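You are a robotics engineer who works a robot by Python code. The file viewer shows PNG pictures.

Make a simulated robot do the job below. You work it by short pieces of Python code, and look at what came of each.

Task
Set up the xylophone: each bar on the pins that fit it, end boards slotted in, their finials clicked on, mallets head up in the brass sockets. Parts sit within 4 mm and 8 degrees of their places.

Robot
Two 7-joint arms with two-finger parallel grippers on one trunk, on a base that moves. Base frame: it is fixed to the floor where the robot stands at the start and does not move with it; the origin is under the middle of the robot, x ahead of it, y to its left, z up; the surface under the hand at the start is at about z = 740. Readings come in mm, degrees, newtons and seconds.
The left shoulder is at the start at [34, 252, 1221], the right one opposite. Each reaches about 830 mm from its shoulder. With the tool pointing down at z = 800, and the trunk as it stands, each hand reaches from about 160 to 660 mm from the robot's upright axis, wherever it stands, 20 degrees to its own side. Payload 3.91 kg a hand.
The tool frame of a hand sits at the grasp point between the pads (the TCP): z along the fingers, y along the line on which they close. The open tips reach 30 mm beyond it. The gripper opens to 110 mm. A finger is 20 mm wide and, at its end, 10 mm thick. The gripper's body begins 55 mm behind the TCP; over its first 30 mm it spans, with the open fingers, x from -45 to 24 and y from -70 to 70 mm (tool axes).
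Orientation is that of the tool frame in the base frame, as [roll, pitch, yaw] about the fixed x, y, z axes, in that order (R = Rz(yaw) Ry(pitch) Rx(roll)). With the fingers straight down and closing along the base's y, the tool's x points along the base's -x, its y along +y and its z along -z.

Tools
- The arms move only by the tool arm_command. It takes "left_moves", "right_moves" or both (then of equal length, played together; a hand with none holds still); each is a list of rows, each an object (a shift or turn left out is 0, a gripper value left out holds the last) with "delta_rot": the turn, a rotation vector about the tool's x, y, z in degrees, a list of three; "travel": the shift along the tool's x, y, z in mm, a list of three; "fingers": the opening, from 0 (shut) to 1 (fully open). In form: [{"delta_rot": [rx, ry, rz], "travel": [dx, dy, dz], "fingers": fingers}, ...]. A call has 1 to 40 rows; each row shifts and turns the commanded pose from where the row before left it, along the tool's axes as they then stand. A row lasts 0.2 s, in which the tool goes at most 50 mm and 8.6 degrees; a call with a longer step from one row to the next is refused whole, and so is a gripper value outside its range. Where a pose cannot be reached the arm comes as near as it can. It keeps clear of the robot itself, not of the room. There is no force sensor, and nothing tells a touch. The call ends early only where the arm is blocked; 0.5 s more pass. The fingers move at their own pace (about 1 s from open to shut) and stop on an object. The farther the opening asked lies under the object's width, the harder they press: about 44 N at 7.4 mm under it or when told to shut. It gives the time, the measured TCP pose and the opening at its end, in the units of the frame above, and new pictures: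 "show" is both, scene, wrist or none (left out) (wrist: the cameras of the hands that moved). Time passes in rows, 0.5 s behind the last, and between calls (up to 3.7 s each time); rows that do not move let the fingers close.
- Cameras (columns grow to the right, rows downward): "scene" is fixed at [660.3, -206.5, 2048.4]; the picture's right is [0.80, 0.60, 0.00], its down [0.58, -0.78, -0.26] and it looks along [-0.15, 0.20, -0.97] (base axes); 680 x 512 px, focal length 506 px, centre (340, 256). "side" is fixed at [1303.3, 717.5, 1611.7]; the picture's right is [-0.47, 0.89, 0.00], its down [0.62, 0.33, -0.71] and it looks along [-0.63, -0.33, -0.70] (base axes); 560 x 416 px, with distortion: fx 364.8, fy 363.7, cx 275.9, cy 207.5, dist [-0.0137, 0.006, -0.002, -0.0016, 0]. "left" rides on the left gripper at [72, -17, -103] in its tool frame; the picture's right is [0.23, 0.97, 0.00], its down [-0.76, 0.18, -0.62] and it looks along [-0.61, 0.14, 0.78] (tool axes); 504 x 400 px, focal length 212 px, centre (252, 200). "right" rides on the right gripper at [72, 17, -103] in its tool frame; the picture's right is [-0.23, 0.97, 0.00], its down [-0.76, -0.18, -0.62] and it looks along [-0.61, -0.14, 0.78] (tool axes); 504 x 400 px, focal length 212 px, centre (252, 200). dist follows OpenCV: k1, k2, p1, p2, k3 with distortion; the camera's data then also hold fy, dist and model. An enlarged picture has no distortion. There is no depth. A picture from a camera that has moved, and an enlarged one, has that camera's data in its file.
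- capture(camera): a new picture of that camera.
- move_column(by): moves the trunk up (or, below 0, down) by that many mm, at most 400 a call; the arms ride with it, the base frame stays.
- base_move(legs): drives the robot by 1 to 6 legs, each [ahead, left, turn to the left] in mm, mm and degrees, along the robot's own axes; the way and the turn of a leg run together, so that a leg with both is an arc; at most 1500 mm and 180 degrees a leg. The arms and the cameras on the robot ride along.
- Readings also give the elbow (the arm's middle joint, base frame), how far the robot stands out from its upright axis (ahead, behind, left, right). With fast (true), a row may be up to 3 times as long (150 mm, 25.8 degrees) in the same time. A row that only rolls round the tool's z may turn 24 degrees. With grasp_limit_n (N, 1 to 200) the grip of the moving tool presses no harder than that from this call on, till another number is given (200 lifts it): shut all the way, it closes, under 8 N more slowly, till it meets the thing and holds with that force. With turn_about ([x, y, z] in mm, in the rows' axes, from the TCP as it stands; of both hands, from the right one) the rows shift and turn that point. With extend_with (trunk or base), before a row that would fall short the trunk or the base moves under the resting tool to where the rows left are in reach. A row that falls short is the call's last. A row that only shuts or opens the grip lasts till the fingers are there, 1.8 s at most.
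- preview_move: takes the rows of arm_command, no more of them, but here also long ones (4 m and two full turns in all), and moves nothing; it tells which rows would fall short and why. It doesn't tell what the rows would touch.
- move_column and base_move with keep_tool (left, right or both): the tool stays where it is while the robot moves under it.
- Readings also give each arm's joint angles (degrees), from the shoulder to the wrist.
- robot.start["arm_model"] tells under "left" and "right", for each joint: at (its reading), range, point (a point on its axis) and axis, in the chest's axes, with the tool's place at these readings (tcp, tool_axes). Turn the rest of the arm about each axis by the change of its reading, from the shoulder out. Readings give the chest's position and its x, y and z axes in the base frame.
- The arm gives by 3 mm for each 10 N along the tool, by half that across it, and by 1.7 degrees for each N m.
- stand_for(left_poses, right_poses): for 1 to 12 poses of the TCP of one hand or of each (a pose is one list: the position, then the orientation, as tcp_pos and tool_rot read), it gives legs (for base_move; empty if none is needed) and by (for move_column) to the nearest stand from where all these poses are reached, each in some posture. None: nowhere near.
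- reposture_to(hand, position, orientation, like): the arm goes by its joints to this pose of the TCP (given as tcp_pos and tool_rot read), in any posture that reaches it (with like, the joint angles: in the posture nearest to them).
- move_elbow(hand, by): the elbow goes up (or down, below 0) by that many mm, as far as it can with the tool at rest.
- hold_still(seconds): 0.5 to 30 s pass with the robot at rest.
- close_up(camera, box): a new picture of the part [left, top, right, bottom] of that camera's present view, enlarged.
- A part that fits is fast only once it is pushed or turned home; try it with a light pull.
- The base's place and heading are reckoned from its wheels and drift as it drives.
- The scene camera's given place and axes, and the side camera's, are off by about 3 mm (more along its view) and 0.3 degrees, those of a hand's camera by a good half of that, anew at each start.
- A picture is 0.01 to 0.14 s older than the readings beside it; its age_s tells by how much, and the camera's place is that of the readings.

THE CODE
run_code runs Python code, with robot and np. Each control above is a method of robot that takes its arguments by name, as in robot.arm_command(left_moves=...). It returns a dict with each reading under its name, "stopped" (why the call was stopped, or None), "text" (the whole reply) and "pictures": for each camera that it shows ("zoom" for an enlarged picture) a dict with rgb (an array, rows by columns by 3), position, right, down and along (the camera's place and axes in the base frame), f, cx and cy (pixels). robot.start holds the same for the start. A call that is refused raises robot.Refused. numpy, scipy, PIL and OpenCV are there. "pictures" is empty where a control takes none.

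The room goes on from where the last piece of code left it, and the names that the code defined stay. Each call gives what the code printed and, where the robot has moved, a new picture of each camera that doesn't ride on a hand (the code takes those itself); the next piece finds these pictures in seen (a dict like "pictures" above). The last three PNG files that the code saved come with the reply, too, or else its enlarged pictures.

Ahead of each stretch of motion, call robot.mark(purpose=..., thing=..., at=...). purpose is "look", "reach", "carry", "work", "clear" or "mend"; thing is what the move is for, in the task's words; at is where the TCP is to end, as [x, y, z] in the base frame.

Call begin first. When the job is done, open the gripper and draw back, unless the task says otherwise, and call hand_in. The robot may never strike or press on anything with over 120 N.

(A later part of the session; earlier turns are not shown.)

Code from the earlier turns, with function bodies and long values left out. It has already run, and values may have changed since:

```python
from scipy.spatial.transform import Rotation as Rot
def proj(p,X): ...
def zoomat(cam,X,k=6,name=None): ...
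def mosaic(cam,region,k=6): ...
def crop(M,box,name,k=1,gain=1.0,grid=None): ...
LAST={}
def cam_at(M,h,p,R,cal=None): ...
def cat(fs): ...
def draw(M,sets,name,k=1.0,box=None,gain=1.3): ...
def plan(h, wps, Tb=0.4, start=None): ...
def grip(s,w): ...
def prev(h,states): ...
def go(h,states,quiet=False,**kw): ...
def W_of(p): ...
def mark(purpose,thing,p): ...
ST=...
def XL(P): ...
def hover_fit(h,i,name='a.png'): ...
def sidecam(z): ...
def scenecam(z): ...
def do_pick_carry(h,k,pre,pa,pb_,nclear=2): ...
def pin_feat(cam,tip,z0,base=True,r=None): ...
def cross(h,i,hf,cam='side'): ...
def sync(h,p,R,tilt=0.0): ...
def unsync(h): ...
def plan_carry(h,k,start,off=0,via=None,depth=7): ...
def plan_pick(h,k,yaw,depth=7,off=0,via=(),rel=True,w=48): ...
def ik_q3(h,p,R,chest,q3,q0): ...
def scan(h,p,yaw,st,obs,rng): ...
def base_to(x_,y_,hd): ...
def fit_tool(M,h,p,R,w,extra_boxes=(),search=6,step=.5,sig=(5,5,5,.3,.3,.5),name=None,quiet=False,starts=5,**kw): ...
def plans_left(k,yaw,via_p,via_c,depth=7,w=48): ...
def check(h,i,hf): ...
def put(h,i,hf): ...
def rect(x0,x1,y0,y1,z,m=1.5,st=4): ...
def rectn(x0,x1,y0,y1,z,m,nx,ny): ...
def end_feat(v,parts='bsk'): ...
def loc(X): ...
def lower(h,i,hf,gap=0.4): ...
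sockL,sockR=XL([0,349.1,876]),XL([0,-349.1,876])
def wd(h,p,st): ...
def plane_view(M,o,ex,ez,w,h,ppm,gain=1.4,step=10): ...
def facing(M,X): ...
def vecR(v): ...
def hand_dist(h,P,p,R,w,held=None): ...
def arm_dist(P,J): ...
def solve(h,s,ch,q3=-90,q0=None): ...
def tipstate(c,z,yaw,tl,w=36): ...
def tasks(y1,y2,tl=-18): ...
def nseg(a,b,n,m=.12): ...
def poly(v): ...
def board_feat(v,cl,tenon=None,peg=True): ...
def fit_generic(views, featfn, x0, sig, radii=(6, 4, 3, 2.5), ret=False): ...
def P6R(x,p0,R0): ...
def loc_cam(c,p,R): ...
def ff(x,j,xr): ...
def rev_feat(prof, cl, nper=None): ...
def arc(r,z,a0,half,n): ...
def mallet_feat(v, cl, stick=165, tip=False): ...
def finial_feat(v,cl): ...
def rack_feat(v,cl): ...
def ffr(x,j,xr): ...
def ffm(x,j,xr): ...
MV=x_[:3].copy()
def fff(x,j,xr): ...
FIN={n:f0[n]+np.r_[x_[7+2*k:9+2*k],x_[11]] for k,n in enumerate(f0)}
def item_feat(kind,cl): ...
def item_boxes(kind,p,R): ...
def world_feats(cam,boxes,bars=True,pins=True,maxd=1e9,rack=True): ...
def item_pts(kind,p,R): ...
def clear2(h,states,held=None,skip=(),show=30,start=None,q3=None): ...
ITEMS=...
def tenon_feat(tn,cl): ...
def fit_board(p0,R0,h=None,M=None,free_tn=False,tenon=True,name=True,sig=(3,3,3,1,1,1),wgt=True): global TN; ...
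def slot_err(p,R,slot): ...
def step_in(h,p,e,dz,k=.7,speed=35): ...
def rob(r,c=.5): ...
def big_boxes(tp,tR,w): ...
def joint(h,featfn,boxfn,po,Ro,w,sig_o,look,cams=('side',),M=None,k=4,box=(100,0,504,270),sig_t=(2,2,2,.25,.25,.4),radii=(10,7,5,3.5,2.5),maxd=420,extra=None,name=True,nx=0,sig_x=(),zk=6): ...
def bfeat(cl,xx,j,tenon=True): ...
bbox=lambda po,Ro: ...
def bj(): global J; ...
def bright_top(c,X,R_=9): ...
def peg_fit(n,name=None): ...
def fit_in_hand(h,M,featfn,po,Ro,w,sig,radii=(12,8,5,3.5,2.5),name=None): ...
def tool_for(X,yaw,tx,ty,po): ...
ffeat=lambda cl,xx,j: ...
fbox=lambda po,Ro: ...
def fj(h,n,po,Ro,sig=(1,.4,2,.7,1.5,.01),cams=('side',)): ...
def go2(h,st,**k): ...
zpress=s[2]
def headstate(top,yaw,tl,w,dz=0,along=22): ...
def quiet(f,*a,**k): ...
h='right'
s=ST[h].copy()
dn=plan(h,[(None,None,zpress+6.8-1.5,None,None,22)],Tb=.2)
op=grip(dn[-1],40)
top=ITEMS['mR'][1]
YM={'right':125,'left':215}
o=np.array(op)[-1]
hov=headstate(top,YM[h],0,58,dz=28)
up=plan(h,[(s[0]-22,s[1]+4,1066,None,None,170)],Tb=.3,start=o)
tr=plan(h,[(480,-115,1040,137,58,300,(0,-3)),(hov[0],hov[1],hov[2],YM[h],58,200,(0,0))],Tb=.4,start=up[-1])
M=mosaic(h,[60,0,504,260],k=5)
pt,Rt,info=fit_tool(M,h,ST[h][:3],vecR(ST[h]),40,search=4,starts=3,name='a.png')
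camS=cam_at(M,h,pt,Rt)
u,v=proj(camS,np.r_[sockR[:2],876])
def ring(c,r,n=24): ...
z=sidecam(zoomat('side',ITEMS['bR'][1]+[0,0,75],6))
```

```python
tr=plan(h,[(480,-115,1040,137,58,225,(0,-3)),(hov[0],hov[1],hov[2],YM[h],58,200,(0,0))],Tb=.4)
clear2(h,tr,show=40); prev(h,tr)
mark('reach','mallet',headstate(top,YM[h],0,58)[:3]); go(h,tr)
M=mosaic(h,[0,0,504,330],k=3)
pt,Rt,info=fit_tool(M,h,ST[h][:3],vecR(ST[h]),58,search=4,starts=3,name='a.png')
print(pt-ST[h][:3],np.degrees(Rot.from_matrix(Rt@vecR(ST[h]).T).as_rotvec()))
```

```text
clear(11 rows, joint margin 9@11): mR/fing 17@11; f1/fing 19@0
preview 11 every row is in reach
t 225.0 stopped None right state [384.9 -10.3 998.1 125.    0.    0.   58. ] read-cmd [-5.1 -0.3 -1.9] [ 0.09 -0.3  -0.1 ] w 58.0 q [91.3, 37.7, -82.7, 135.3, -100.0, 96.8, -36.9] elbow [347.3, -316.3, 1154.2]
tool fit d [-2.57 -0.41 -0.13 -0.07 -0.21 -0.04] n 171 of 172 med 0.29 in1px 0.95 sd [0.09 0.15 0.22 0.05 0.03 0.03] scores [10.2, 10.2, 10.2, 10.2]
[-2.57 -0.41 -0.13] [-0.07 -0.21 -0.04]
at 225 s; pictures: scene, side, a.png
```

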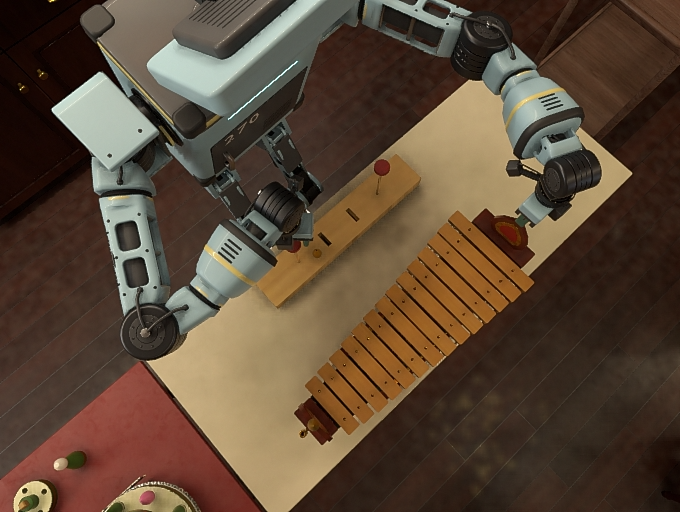

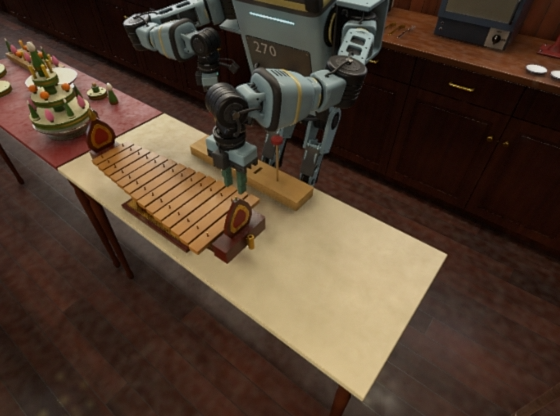

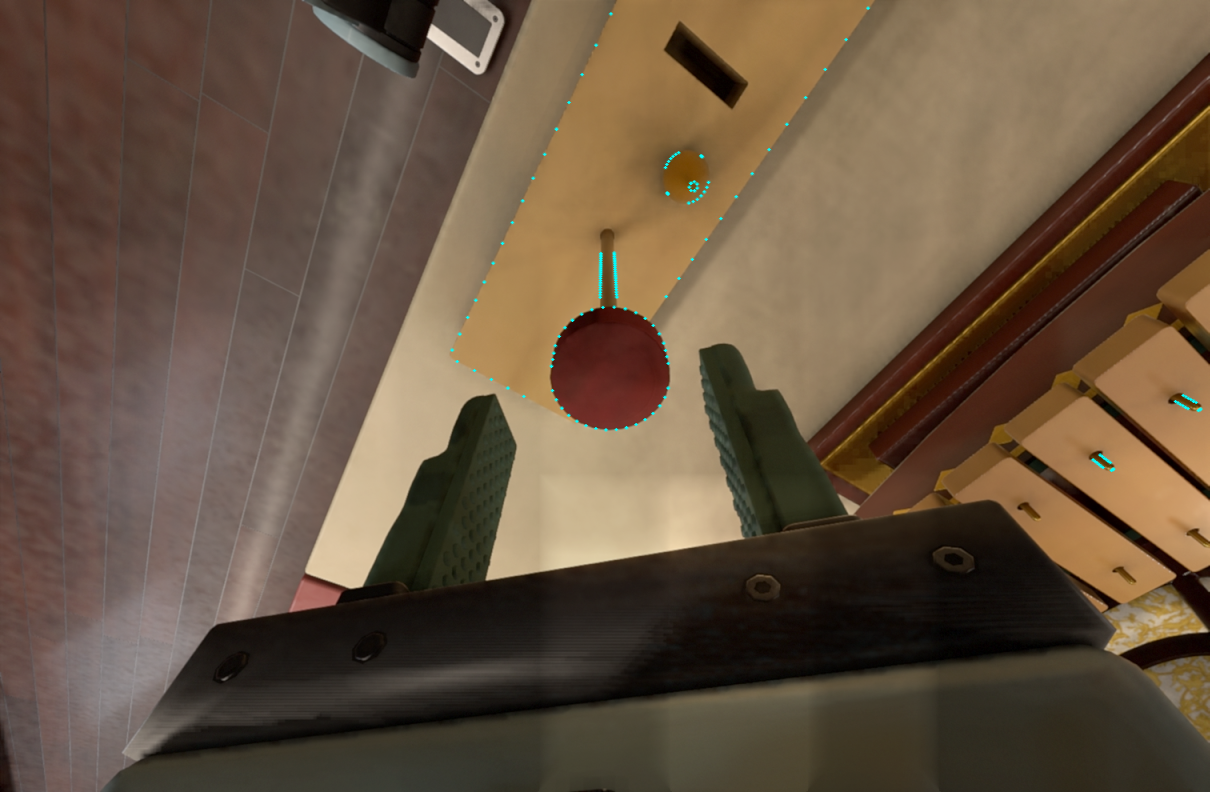

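```python
sync(h,pt,Rt)
dv=Rot.from_matrix(Rt@vecR(ST[h]).T).as_rotvec()
def tilt_for(Rw,yaw):
    r=np.degrees(Rot.from_matrix(vecR(np.r_[0,0,0,yaw,0,0,0]).T@Rw).as_rotvec()); return r[:2]
_,mp,mR_=ITEMS['mR']
Rw=Rot.from_rotvec(-dv).as_matrix()@mR_@vecR(np.r_[0,0,0,YM[h],0,0,0]); txy=tilt_for(Rw,YM[h]); print(txy, vecR(np.r_[0,0,0,YM[h],*txy,0])[:,2],mR_[:,2])
G=mp+mR_@[0,0,12]
st=plan(h,[(G[0],G[1],G[2]+20,YM[h],54,60,tuple(txy)),(G[0],G[1],G[2],YM[h],46,70,tuple(txy))],Tb=.25)
print(st.round(1)); clear2(h,st,show=30)
mark('reach','mallet',G); go(h,st)
M=mosaic(h,[60,0,440,260],k=4)
pt,Rt,info=fit_tool(M,h,ST[h][:3],vecR(ST[h]),46,search=3,starts=2,name='a.png')
print('head top in tool',Rt.T@(mp-pt),Rt.T@mR_[:,2]*57.3)
```

```text
[-0.16  0.82] [-0.01  0.01 -1.  ] [ 0.   -0.01  1.  ]
[[383.2 -10.6 993.9 125.   -0.1   0.3  56.6]
 [384.7 -10.5 983.1 125.   -0.2   0.8  52.7]
 [384.9 -10.5 971.1 125.   -0.2   0.8  48. ]
 [384.9 -10.5 966.1 125.   -0.2   0.8  46. ]]
clear(4 rows, joint margin 9@0): mR/fing 4@4
t 226.5 stopped None right state [384.9 -10.5 966.1 125.   -0.2   0.8  46. ] read-cmd [-1.2  0.3 -2.4] [-0.14 -0.02 -0.1 ] w 46.2 q [87.6, 38.0, -85.5, 133.3, -105.1, 94.1, -39.0] elbow [340.1, -314.3, 1135.0]
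tool fit d [ 0.09  1.31 -1.03 -0.15  0.03  0.05] n 135 of 140 med 0.32 in1px 0.99 sd [0.07 0.12 0.17 0.05 0.03 0.05] scores [9.9, 9.9, 9.9]
head top in tool [-1.03 -0.78 10.95] [  0.07  -0.24 -57.3 ]
at 226 s; pictures: scene, side, a.png
```

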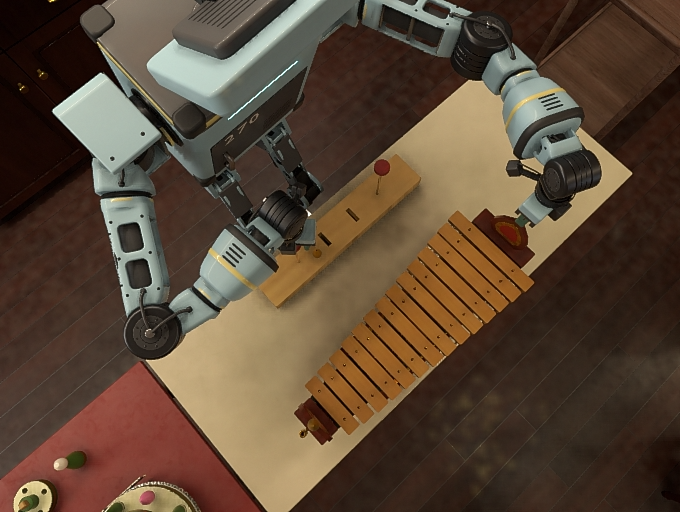

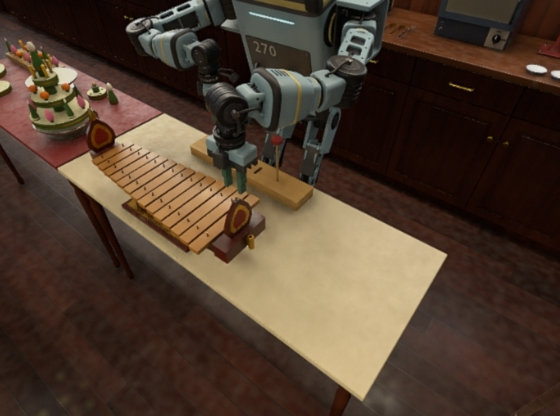

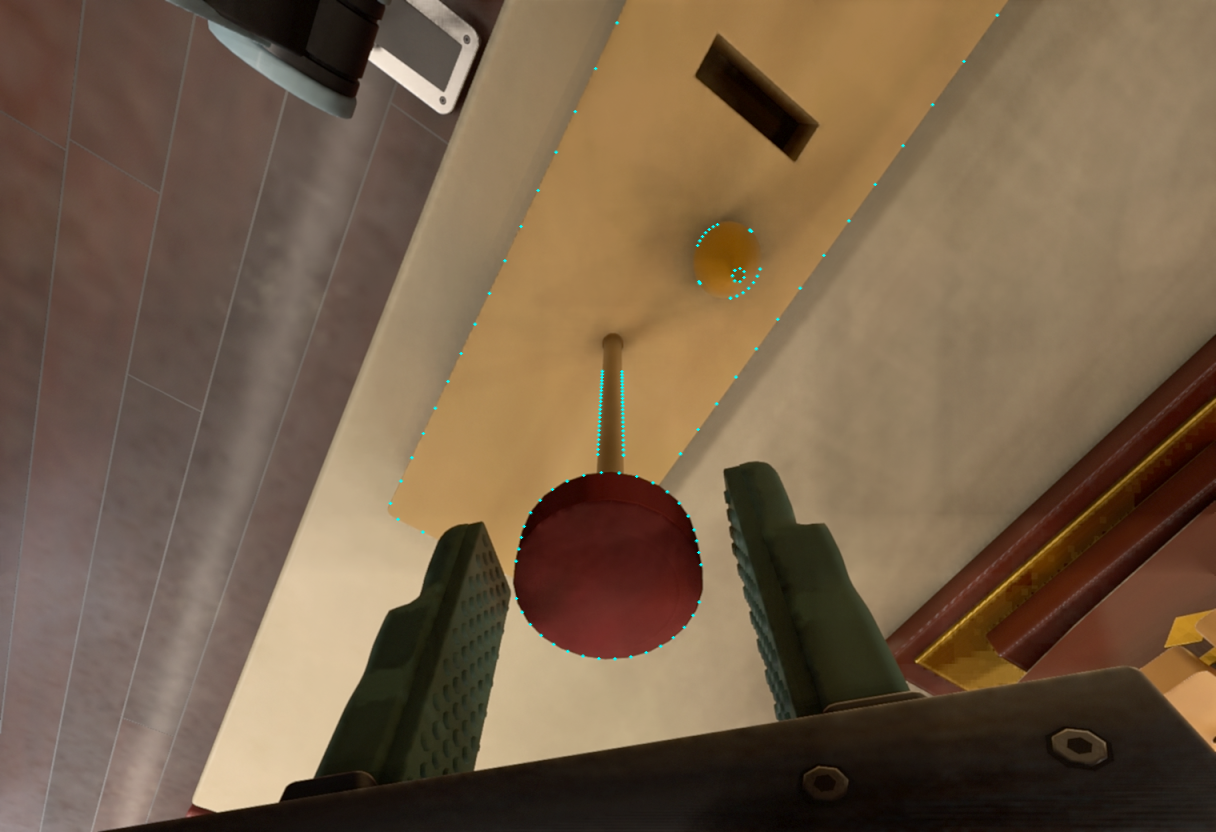

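```python
s=ST[h].copy(); pom=Rt.T@(mp-pt); pom[1]=0; Rom=Rt.T@mR_
cl_=grip(s,0); a=np.array(cl_)[-1]
up=plan(h,[(a[0],a[1]-.7,a[2]+52,None,None,90)],Tb=.3,start=a)
prev(h,np.vstack([cl_,up]))
mark('reach','mallet',s[:3]); go(h,cl_,grasp_limit_n=40)
mark('carry','mallet',np.r_[sockR[:2],1054]); go(h,up)
del ITEMS['mR']
M=mosaic(h,[150,0,360,200],k=6); crop(M,[0,0,1260,1200],'a.png',.8)
X=ST[h][:3]+[0,0,-190]
z=sidecam(zoomat('side',X,6)); crop(z,[0,0,560,416],'b.png',2)
```

```text
preview 6 every row is in reach
t 227.4 stopped None right state [384.9 -10.5 966.1 125.   -0.2   0.8   0. ] read-cmd [-1.2  0.3 -2.4] [-0.14 -0.02 -0.1 ] w 35.4 q [87.6, 38.0, -85.5, 133.3, -105.1, 94.1, -39.0] elbow [340.1, -314.3, 1135.0]
t 228.9 stopped None right state [ 384.9  -11.2 1018.1  125.    -0.2    0.8    0. ] read-cmd [-0.8  1.3 -0.4] [-0.14 -0.02 -0.1 ] w 35.4 q [93.0, 37.3, -79.7, 134.4, -95.7, 98.1, -37.3] elbow [345.6, -310.9, 1160.9]
at 229 s; pictures: scene, side, a.png, b.png
```

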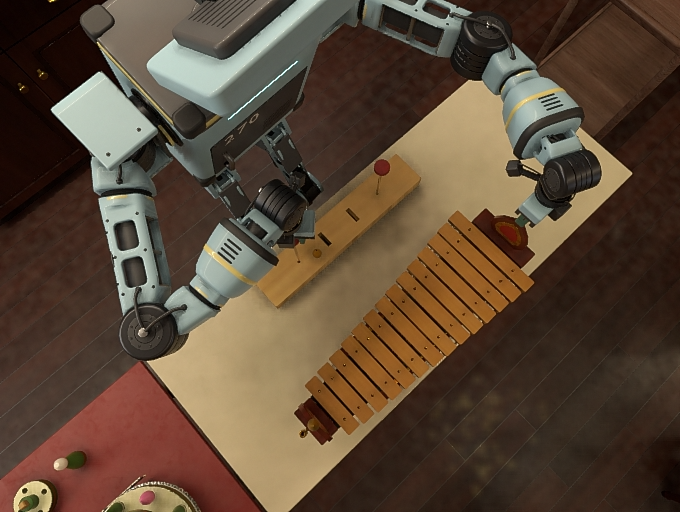

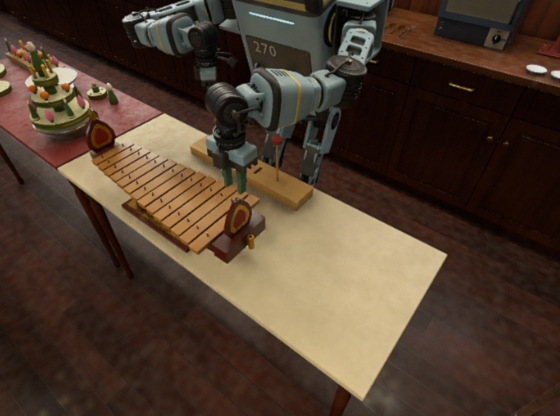

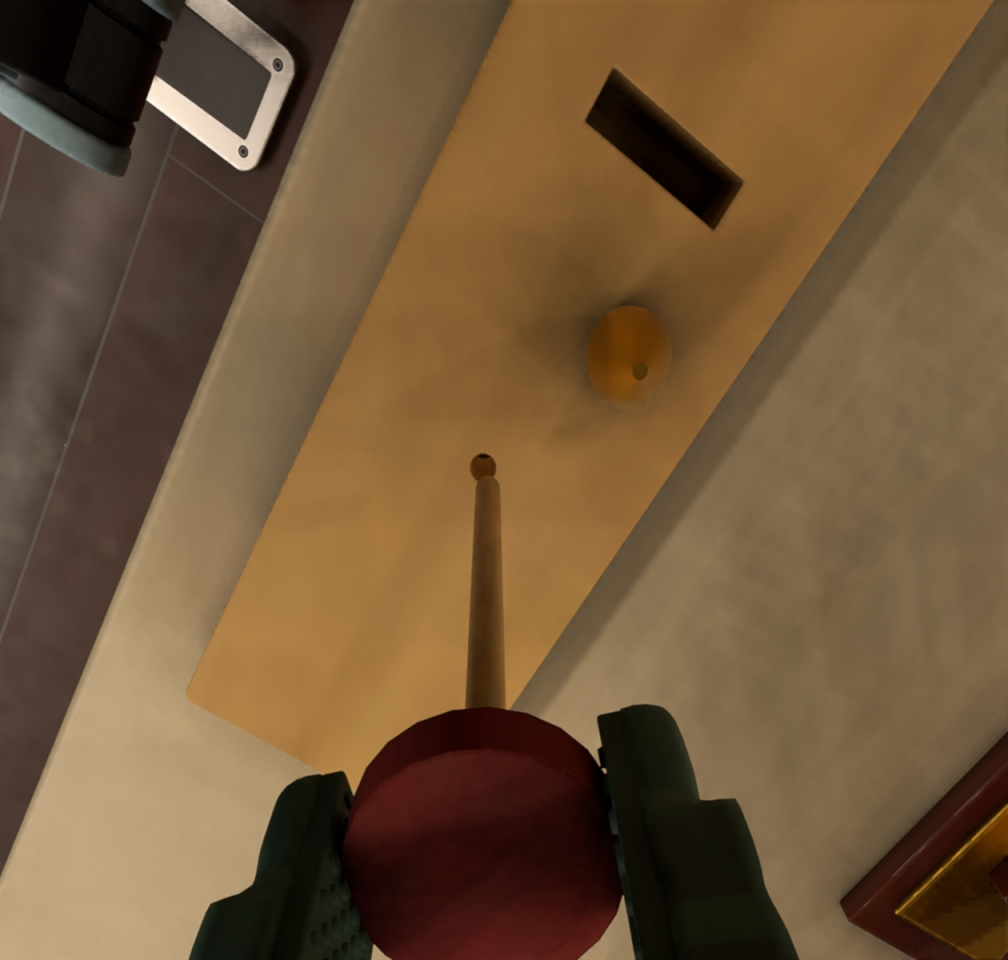

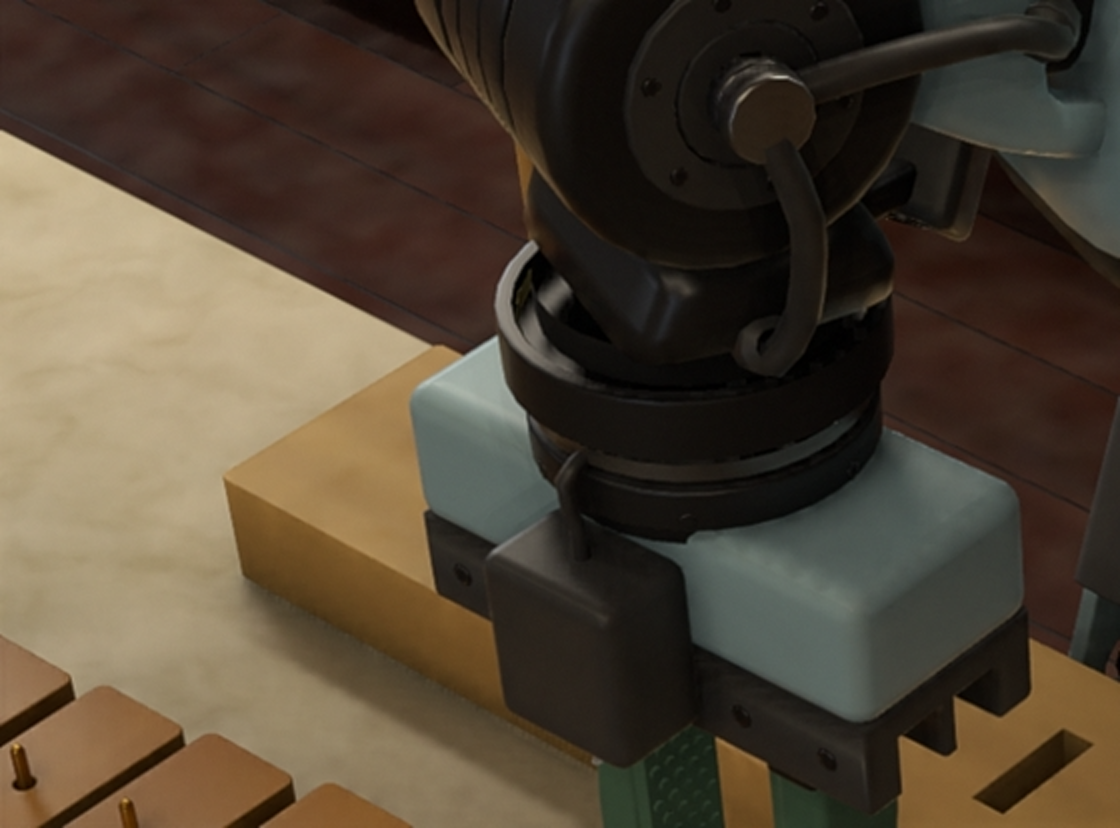

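```python
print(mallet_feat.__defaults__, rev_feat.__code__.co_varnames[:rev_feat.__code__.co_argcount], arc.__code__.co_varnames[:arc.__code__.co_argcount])
import glob
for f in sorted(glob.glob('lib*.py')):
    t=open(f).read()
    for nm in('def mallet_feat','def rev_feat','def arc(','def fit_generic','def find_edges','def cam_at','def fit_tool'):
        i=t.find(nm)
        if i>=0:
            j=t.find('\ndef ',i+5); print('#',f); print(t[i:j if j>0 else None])
crop(M,[540,520,680,660],'a.png',6,1.2)
z=scenecam(zoomat('scene',X,6)); u,v=proj(z,X); crop(z,[u-120,v-150,u+120,v+100],'b.png',4)
```

```text
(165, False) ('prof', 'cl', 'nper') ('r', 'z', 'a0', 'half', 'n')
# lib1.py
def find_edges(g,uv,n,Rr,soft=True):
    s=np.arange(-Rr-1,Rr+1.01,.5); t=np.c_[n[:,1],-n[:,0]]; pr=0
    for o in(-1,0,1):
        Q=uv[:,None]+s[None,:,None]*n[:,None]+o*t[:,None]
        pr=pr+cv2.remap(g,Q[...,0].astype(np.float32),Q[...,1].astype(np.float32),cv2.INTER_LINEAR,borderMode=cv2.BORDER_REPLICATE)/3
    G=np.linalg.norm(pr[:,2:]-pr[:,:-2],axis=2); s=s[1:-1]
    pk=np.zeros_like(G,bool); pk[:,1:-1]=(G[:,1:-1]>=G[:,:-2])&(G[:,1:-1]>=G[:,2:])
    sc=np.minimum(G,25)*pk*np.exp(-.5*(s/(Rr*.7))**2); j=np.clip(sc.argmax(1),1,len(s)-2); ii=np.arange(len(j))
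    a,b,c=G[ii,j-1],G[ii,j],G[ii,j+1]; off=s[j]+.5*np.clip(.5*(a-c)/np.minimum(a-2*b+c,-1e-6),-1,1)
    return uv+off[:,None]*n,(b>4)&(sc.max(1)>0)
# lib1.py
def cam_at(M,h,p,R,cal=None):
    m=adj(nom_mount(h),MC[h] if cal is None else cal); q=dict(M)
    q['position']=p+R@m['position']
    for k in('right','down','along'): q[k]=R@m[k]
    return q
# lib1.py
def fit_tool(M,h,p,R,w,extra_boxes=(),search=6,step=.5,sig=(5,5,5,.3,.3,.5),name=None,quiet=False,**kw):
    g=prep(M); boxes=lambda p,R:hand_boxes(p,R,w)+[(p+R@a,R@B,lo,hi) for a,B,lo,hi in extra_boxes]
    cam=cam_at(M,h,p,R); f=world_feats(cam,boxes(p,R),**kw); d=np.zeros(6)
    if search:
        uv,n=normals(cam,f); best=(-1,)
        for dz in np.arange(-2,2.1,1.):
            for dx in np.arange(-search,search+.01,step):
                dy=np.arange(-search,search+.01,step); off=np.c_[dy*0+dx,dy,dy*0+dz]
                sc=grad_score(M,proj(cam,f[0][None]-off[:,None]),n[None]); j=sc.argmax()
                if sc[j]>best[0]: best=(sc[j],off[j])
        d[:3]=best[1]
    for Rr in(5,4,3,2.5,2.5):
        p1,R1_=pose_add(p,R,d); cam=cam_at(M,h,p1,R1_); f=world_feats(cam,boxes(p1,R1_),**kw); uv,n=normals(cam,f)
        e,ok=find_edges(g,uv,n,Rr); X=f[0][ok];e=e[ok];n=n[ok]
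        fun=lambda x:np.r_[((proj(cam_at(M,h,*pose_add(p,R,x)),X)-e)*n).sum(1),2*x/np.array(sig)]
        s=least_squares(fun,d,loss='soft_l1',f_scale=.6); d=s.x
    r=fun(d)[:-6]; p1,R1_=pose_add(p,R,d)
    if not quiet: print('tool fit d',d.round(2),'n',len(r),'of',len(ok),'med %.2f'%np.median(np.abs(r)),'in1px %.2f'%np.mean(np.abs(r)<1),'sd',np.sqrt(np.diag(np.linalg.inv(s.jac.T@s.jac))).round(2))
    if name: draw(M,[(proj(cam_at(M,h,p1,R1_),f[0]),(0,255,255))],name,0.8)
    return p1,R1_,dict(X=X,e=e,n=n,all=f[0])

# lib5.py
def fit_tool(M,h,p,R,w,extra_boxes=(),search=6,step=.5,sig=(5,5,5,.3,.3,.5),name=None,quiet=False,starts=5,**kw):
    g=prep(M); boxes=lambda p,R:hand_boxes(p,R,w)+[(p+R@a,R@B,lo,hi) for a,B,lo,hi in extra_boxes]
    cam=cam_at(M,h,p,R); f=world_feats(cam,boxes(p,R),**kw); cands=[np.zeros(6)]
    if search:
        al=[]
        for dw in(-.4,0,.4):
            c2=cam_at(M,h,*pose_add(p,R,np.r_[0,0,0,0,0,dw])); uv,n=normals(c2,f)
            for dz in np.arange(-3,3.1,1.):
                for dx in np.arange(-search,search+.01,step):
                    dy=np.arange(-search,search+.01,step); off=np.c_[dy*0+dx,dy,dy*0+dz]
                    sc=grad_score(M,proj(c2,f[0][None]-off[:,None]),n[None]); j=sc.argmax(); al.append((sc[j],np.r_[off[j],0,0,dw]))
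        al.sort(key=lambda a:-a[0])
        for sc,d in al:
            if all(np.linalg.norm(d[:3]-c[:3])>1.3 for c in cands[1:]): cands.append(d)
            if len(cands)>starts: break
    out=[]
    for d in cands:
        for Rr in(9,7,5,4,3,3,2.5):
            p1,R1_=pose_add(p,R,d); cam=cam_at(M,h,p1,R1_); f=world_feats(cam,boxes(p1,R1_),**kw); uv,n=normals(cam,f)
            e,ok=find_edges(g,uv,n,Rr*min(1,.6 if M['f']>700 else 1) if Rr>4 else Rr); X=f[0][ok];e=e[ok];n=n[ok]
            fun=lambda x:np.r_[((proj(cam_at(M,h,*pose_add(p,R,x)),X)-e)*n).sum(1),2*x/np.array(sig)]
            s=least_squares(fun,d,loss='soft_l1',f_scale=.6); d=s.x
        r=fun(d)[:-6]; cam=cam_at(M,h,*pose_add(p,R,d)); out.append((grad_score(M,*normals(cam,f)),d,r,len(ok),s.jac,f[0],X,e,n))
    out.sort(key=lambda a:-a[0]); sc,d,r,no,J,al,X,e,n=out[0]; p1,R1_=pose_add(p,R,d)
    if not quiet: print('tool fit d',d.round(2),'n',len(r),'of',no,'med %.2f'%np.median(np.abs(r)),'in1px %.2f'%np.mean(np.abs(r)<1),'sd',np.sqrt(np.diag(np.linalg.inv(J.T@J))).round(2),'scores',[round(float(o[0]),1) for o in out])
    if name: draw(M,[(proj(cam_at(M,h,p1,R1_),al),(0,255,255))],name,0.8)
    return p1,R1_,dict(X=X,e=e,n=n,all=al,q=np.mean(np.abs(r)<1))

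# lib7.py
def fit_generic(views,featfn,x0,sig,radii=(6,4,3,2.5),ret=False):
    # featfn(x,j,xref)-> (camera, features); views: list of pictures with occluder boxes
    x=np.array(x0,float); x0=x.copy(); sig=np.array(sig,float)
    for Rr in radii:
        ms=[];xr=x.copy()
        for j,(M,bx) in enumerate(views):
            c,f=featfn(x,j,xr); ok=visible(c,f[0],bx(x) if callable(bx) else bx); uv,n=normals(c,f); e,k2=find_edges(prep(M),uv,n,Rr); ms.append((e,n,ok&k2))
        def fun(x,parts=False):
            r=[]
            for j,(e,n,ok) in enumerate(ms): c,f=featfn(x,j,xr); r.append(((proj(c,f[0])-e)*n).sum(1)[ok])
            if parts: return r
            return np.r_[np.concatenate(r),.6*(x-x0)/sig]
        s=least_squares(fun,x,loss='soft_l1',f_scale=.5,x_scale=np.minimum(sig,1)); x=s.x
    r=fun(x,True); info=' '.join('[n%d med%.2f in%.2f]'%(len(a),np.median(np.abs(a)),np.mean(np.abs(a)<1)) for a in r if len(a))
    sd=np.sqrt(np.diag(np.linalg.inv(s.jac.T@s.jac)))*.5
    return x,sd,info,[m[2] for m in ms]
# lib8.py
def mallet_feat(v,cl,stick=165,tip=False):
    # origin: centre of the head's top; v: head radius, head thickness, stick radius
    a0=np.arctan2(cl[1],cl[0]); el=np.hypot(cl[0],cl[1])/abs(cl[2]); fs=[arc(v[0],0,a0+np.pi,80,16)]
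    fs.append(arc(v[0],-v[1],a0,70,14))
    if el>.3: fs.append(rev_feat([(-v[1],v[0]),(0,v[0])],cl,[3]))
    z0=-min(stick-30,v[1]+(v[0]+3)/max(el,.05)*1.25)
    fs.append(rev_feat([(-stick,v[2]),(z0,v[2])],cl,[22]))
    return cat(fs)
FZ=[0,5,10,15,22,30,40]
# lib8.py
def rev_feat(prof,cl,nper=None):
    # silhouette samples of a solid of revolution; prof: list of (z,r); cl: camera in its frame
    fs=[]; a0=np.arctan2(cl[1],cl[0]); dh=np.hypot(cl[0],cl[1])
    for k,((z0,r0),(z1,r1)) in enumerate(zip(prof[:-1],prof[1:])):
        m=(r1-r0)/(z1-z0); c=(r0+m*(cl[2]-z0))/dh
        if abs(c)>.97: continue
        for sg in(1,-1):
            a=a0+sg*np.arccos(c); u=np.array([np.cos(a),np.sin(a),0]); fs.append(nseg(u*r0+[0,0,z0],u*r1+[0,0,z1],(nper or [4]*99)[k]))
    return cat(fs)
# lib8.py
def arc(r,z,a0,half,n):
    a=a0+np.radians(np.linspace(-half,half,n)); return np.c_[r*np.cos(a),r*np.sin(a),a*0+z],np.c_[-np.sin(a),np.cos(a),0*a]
at 229 s; pictures: a.png, b.png
```

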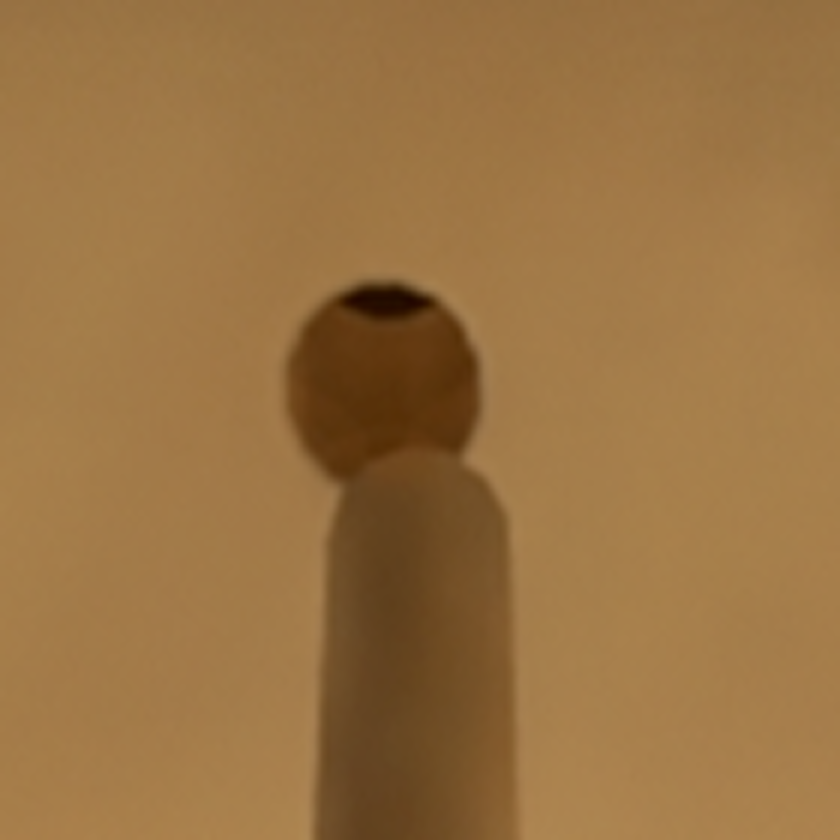

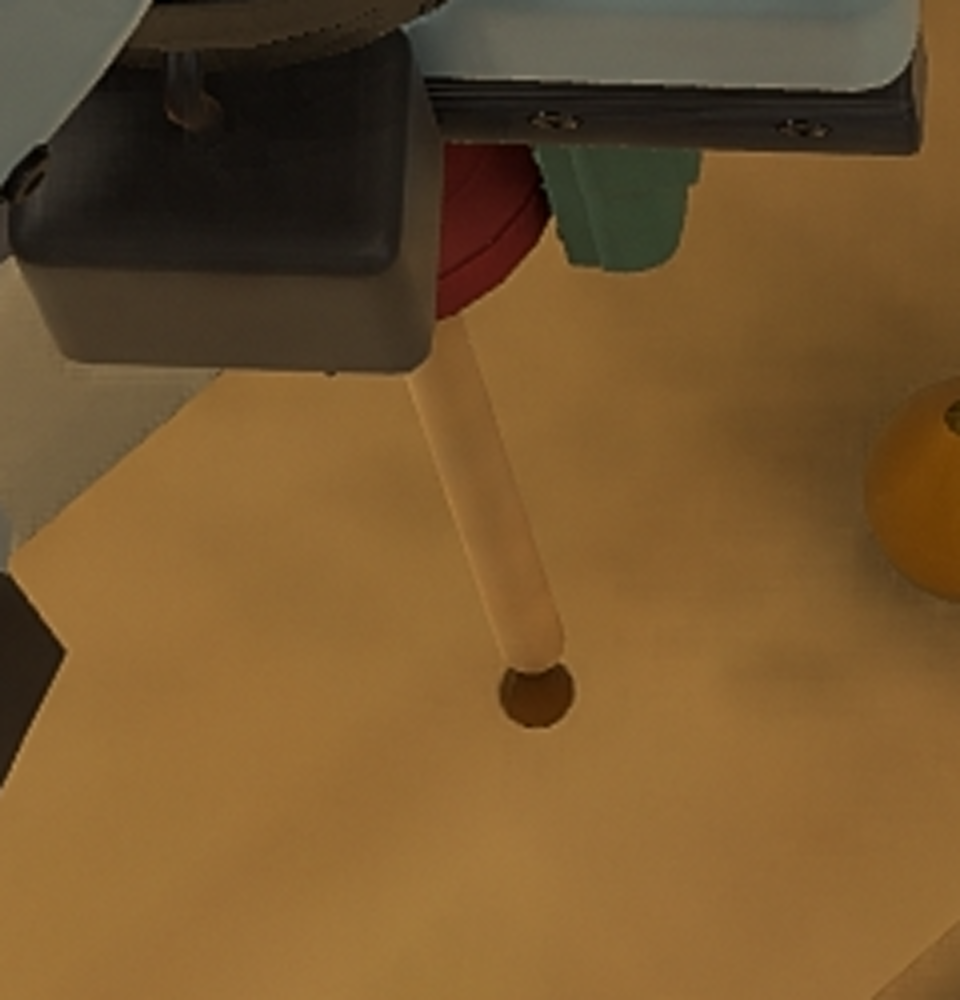

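```python
src='''
ML=204.
def mfeat(cl,xx=(),j=0):
    L=ML+(xx[0] if len(xx) else 0); r=MV[2]+(xx[1] if len(xx)>1 else 0); v=MV
    a0=np.arctan2(cl[1],cl[0]); el=np.hypot(cl[0],cl[1])/abs(cl[2]); fs=[arc(v[0],0,a0+np.pi,80,16),arc(v[0],-v[1],a0,70,14)]
    if el>.3: fs.append(rev_feat([(-v[1],v[0]),(0,v[0])],cl,[3]))
    dh=np.hypot(cl[0],cl[1]); z0=cl[2]-(cl[2]+v[1])*dh/max(dh-v[0]-5,1); z0=max(z0,-150)
    fs.append(rev_feat([(-L+6,r),(z0,r)],cl,[30])); fs.append(arc(r,-L,a0,65,12))
    return cat(fs)
def mbox(po,Ro): return [(po,Ro,[-20,-20,-14],[20,20,1]),(po,Ro,[-5,-5,-206],[5,5,-14])]
'''
open('lib11.py','w').write(src); exec(src)
Jm=joint(h,mfeat,mbox,pom,Rom,36,(1,.4,1.5,.7,.7,.01),X,cams=('scene',),box=(110,0,400,230),nx=2,sig_x=(3,.2),k=5)
print('tip',Jm['P']+Jm['Q']@[0,0,-(ML+Jm['x'][12])],'po',Jm['po'],'axis in tool',Jm['Ro'][:,2]*57.3)
```

```text
tool [ 2.22  1.6   0.31 -0.05  0.17  0.02] in hand [-0.07 -0.3   0.04  0.1   0.03 -0.   -1.98 -0.02] [n58 med0.37 in0.98] [n94 med0.13 in1.00] [n54 med0.26 in1.00]
tip [386.1   -7.78 805.44] po [-1.1  -0.3  10.99] axis in tool [  0.04  -0.14 -57.3 ]
at 229 s; pictures: a.png, b.png
```

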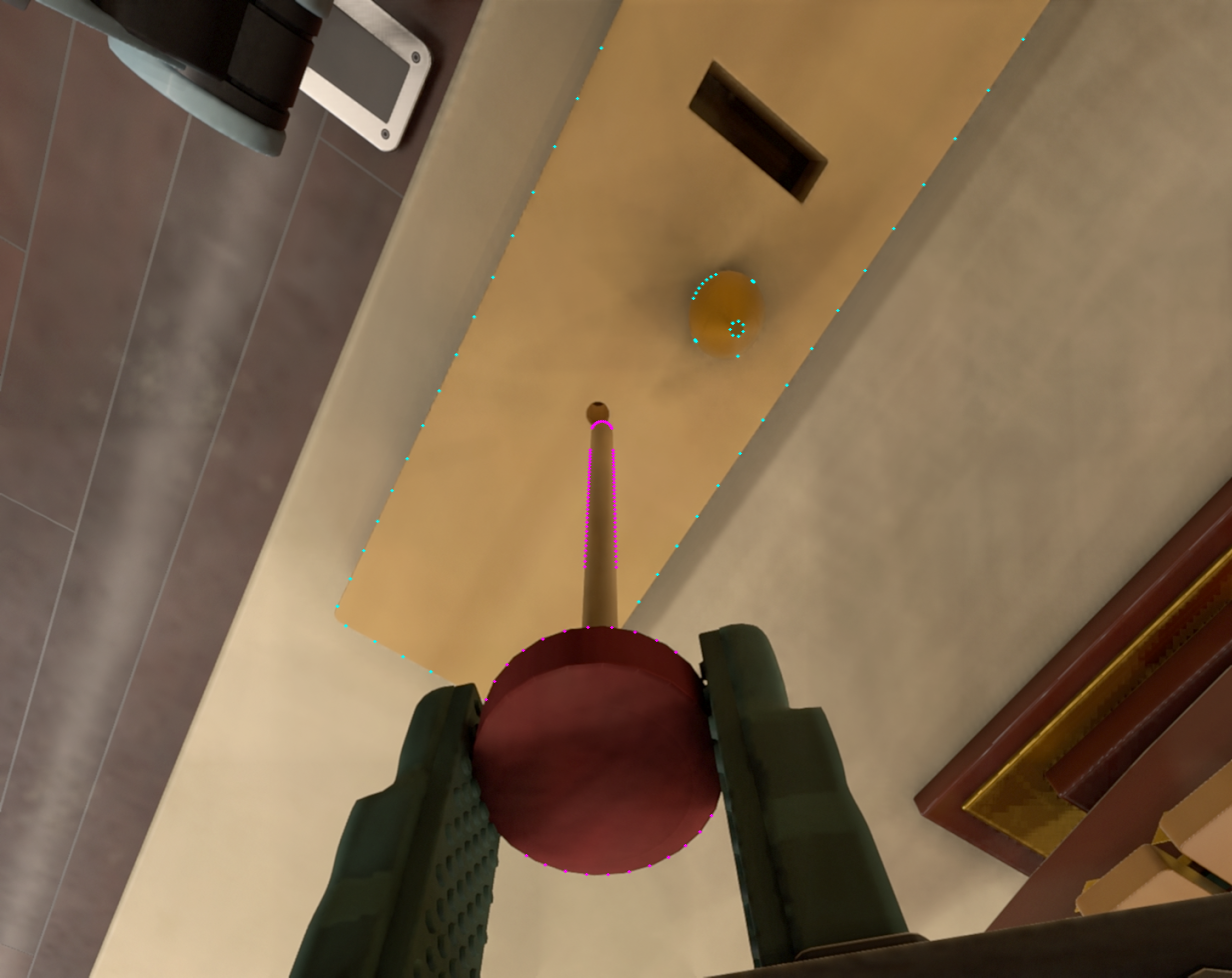

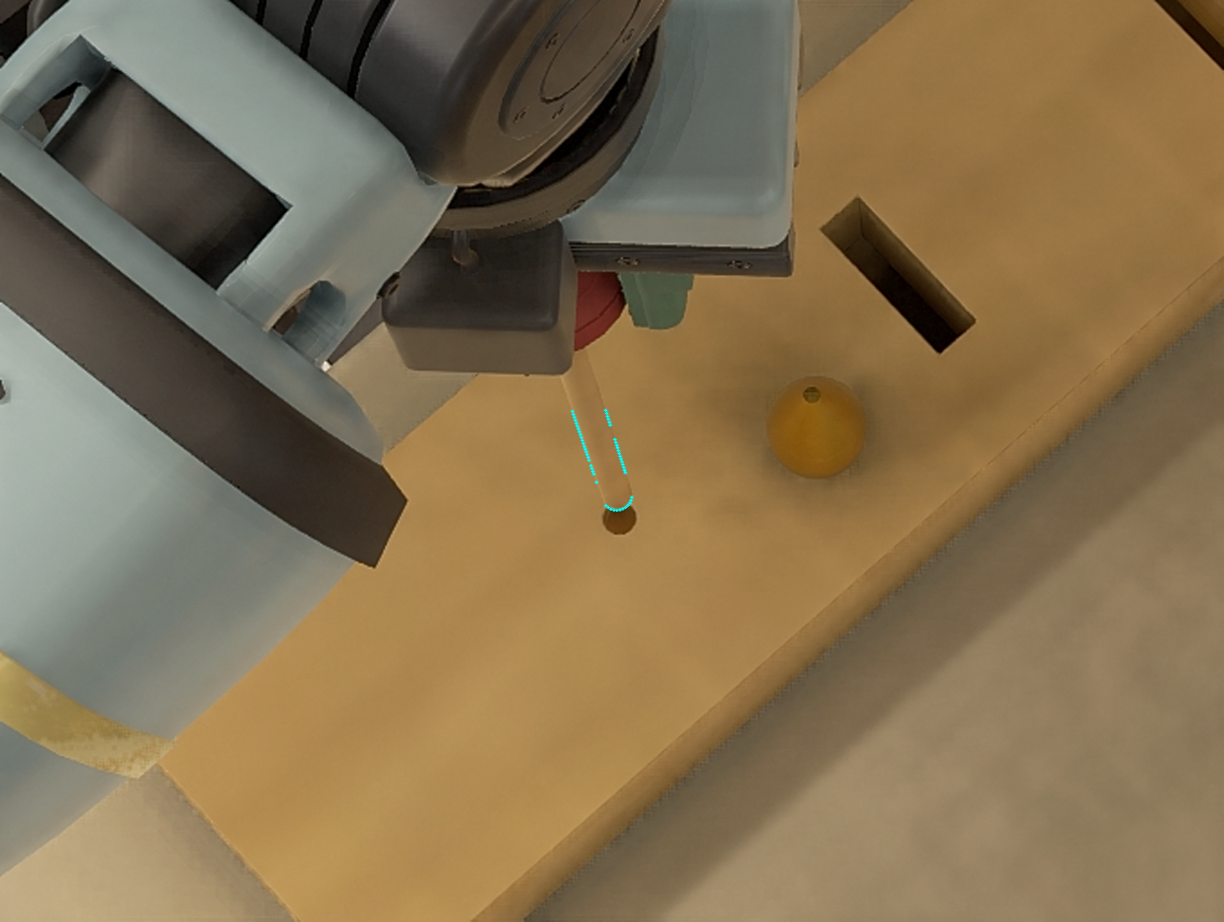

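```python
ML=202.; MH={'right':(Jm['po'],Jm['Ro'])}
def mal_state(h,tipw,yaw,dtilt=(0,0,0)):
    po_,Ro_=MH[h]; R0=vecR(np.r_[0,0,0,yaw,0,0,0]); ax=R0@Ro_[:,2]; rv=np.cross(ax,[0,0,1.])-np.radians(dtilt)
    txy=tilt_for(Rot.from_rotvec(rv).as_matrix()@R0,yaw); s=np.r_[0,0,0,yaw,txy,0]
    s[:3]=tipw-(R0@po_+[0,0,-ML]); return s
T=mal_state(h,np.r_[sockR[:2],876+13]+[1.3,.6,0],YM[h],(0,0,0)); print(T)
A_=XL([-90,-352,0])
st=plan(h,[(420,-70,1050,None,None,200,tuple(T[4:6])),(A_[0],A_[1],T[2]+8,None,None,225),(T[0],T[1],T[2],None,None,130)],Tb=.5)
held=(*MH[h],np.array([-5,-5,-206]),np.array([5,5,0]),36)
clear2(h,st,held=held,show=60); prev(h,st)
```

```text
[ 653.49 -323.69 1101.99  125.      0.14    0.04    0.  ]
clear(15 rows, joint margin 9@0): body/held 9@15; rack/held 21@0; f1/held 21@14; bR/held 27@15; f2/held 34@0; f1/fing 45@14; bars/held 55@9
preview 15 every row is in reach
at 229 s; pictures: scene, side
```

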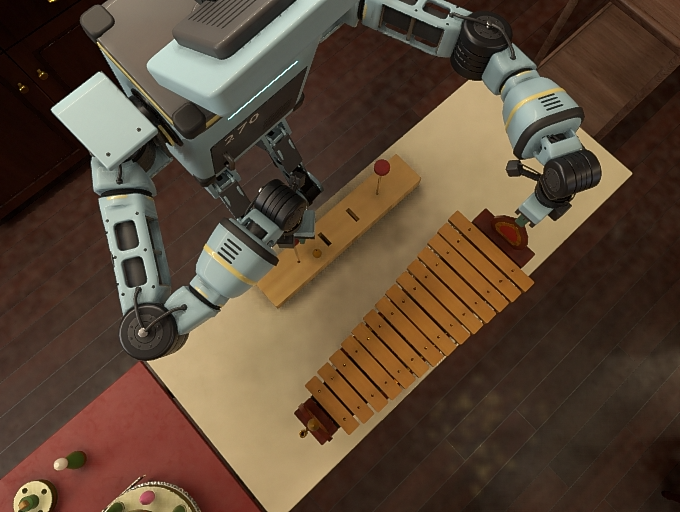

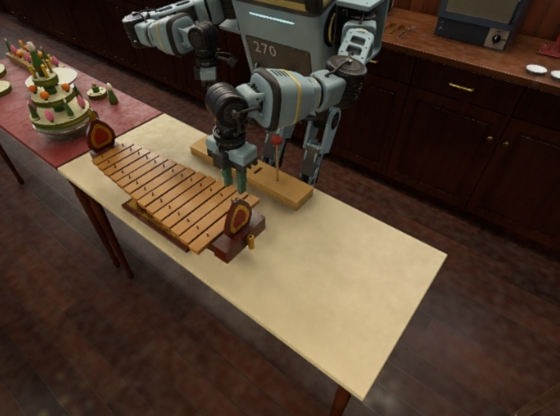

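```python
mark('carry','mallet',np.r_[sockR[:2],1054]); go(h,st)
h='left'; ch=(W_of(LAST['chest position']),np.array(LAST['chest axes']).T)
print(ST[h],LAST['left_joint angles'],LAST['left_elbow'])
F2=FIN['fin2']
for zh in(870,890,910):
  for q3 in(-70,-78,-90,-105):
    s=np.r_[F2[:2],zh,170.1,0,0,36]
    res=quiet(clear2,h,np.array([s]),skip=('f2','other'),start=s,q3=q3); q,m,Jj=solve(h,s,ch,q3)
    print(zh,q3,'margin %.0f'%m,'elbow',np.round(Jj[3]),sorted([(round(v[0]),k) for k,v in res.items()])[:2])
for q3 in(-100,-105,-110,-115):
    s=np.r_[F2[:2],817,170.1,0,0,36]
    res=quiet(clear2,h,np.array([s]),skip=('f2','other','rack'),start=s,q3=q3); q,m,Jj=solve(h,s,ch,q3)
    print(817,q3,'margin %.0f'%m,np.round(q),'elbow',np.round(Jj[3]),sorted([(round(v[0]),k) for k,v in res.items()])[:2])
```

```text
t 232.4 stopped None right state [ 653.5 -323.7 1102.   125.     0.1    0.     0. ] read-cmd [-1.9 -0.1 -0.5] [ 0.2  -0.53  0.  ] w 35.4 q [106.1, 37.2, -74.5, 50.4, -100.0, 101.8, -121.0] elbow [353.6, -315.6, 1232.9]
[ 765.81  323.21 1055.    170.1     0.      0.     32.  ] [103.5, 25.2, -78.5, 51.7, 81.5, -96.7, 24.1] [492.0, 472.6, 1214.7]
870 -70 margin 5 elbow [382. 333. 979.] [(-21, ('mL', 'arm')), (60, ('rack', 'fing'))]
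870 -78 margin 12 elbow [ 414.  341. 1009.] [(-7, ('mL', 'arm')), (60, ('rack', 'fing'))]
870 -90 margin 23 elbow [ 451.  342. 1061.] [(35, ('mL', 'arm')), (60, ('rack', 'fing'))]
870 -105 margin 23 elbow [ 479.  328. 1136.] [(60, ('rack', 'fing')), (100, ('mL', 'arm'))]
890 -70 margin 4 elbow [392. 331. 989.] [(-18, ('mL', 'arm')), (80, ('rack', 'fing'))]
890 -78 margin 11 elbow [ 423.  339. 1021.] [(-1, ('mL', 'arm')), (80, ('rack', 'fing'))]
890 -90 margin 22 elbow [ 459.  341. 1077.] [(49, ('mL', 'arm')), (80, ('rack', 'fing'))]
890 -105 margin 23 elbow [ 483.  327. 1155.] [(80, ('rack', 'fing')), (119, ('mL', 'arm'))]
910 -70 margin 2 elbow [ 403.  328. 1000.] [(-17, ('mL', 'arm')), (100, ('rack', 'fing'))]
910 -78 margin 10 elbow [ 433.  337. 1035.] [(9, ('mL', 'arm')), (100, ('rack', 'fing'))]
910 -90 margin 22 elbow [ 467.  340. 1094.] [(65, ('mL', 'arm')), (100, ('rack', 'fing'))]
910 -105 margin 23 elbow [ 487.  326. 1176.] [(100, ('rack', 'fing')), (137, ('mL', 'arm'))]
817 -100 margin 24 [  79.    1. -100.   92.   62.  -81.   93.] elbow [ 453.  336. 1067.] [(37, ('mL', 'arm')), (154, ('bars', 'body'))]
817 -105 margin 23 [  84.    0. -105.   92.   66.  -77.   95.] elbow [ 462.  329. 1089.] [(53, ('mL', 'arm')), (154, ('bars', 'body'))]
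817 -110 margin 22 [  88.   -1. -110.   92.   71.  -72.   97.] elbow [ 469.  321. 1112.] [(67, ('mL', 'arm')), (154, ('bars', 'body'))]
817 -115 margin 20 [  93.   -3. -115.   92.   75.  -67.   99.] elbow [ 474.  310. 1135.] [(79, ('mL', 'arm')), (154, ('bars', 'body'))]
at 232 s; pictures: scene, side
```

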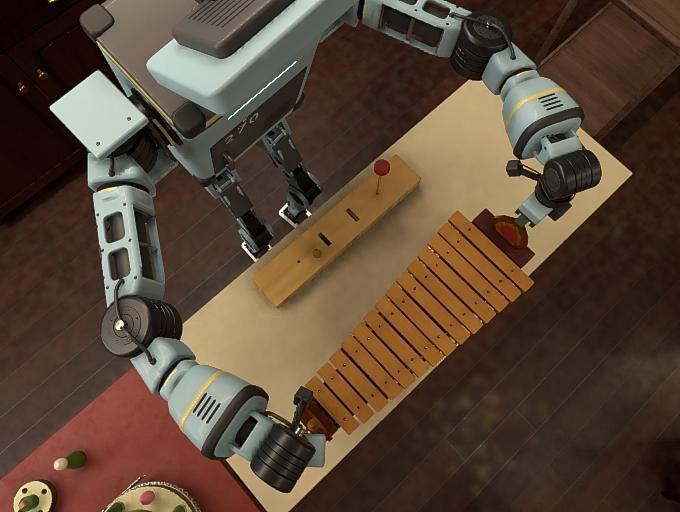

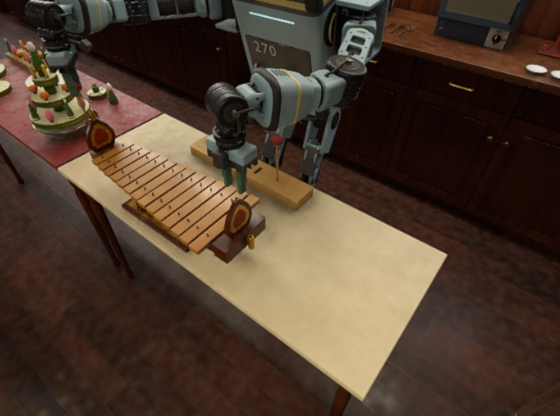

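```python
s0=ST[h].copy()
for q3 in(-78,-90,-100,-110,-120):
    q,m,Jj=solve(h,s0,ch,q3); print('now',q3,'margin %.0f'%m,np.round(q),np.round(Jj[3]))
for P_ in((560,150,1000),(520,110,990),(480,80,985),(450,60,985)):
  for q3 in(-68,-78,-105):
    s=np.r_[P_,170.1,0,0,36]
    res=quiet(clear2,h,np.array([s]),skip=('f2',),start=s,q3=q3); q,m,Jj=solve(h,s,ch,q3)
    print(P_,q3,'margin %.0f'%m,'elbow',np.round(Jj[3]),sorted([(round(v[0]),k) for k,v in res.items()])[:2])
print(robot.start['arm_model']['left']['range'])
r=robot.preview_move(left_moves=[{'travel':[200,0,0]}]); print(r['text'][:1500]); print(r.keys())
```

```text
now -78 margin 18 [103.  24. -78.  49.  81. -97.  23.] [ 492.  463. 1214.]
now -90 margin 23 [108.  24. -90.  49.  91. -92.  23.] [ 492.  465. 1235.]
now -100 margin 27 [ 112.   24. -100.   49.   99.  -88.   23.] [ 491.  463. 1251.]
now -110 margin 31 [ 116.   23. -110.   49.  108.  -84.   22.] [ 490.  460. 1268.]
now -120 margin 27 [ 120.   21. -120.   49.  116.  -80.   20.] [ 488.  453. 1284.]
(560, 150, 1000) -68 margin 9 elbow [ 478.  438. 1114.] [(103, ('bars', 'fing')), (125, ('pins', 'fing'))]
(560, 150, 1000) -78 margin 17 elbow [ 487.  448. 1152.] [(103, ('bars', 'fing')), (125, ('pins', 'fing'))]
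(560, 150, 1000) -105 margin 38 elbow [ 494.  444. 1257.] [(103, ('bars', 'fing')), (125, ('pins', 'fing'))]
(520, 110, 990) -68 margin 6 elbow [ 472.  402. 1093.] [(98, ('mL', 'arm')), (118, ('bars', 'fing'))]
(520, 110, 990) -78 margin 15 elbow [ 486.  414. 1135.] [(118, ('bars', 'fing')), (127, ('mL', 'fing'))]
(520, 110, 990) -105 margin 37 elbow [ 497.  409. 1253.] [(118, ('bars', 'fing')), (127, ('mL', 'fing'))]
(480, 80, 985) -68 margin 4 elbow [ 462.  372. 1075.] [(63, ('mL', 'arm')), (137, ('mL', 'fing'))]
(480, 80, 985) -78 margin 13 elbow [ 482.  384. 1121.] [(111, ('mL', 'arm')), (137, ('mL', 'fing'))]
(480, 80, 985) -105 margin 32 elbow [ 496.  378. 1252.] [(137, ('mL', 'fing')), (140, ('mL', 'body'))]
(450, 60, 985) -68 margin 1 elbow [ 453.  348. 1063.] [(39, ('mL', 'arm')), (152, ('mL', 'fing'))]
(450, 60, 985) -78 margin 11 elbow [ 477.  361. 1112.] [(92, ('mL', 'arm')), (152, ('mL', 'fing'))]
(450, 60, 985) -105 margin 28 elbow [ 494.  355. 1255.] [(152, ('mL', 'fing')), (154, ('chest', 'cam'))]
[[-66.0, 170.0], [-23.0, 147.0], [-147.0, 147.0], [2.0, 144.0], [-164.0, 164.0], [-115.0, 115.0], [-172.0, 172.0]]
every row is in reach
dict_keys(['stopped', 'text', 'every row is in reach', 'pictures'])
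at 232 s; pictures: scene, side
```

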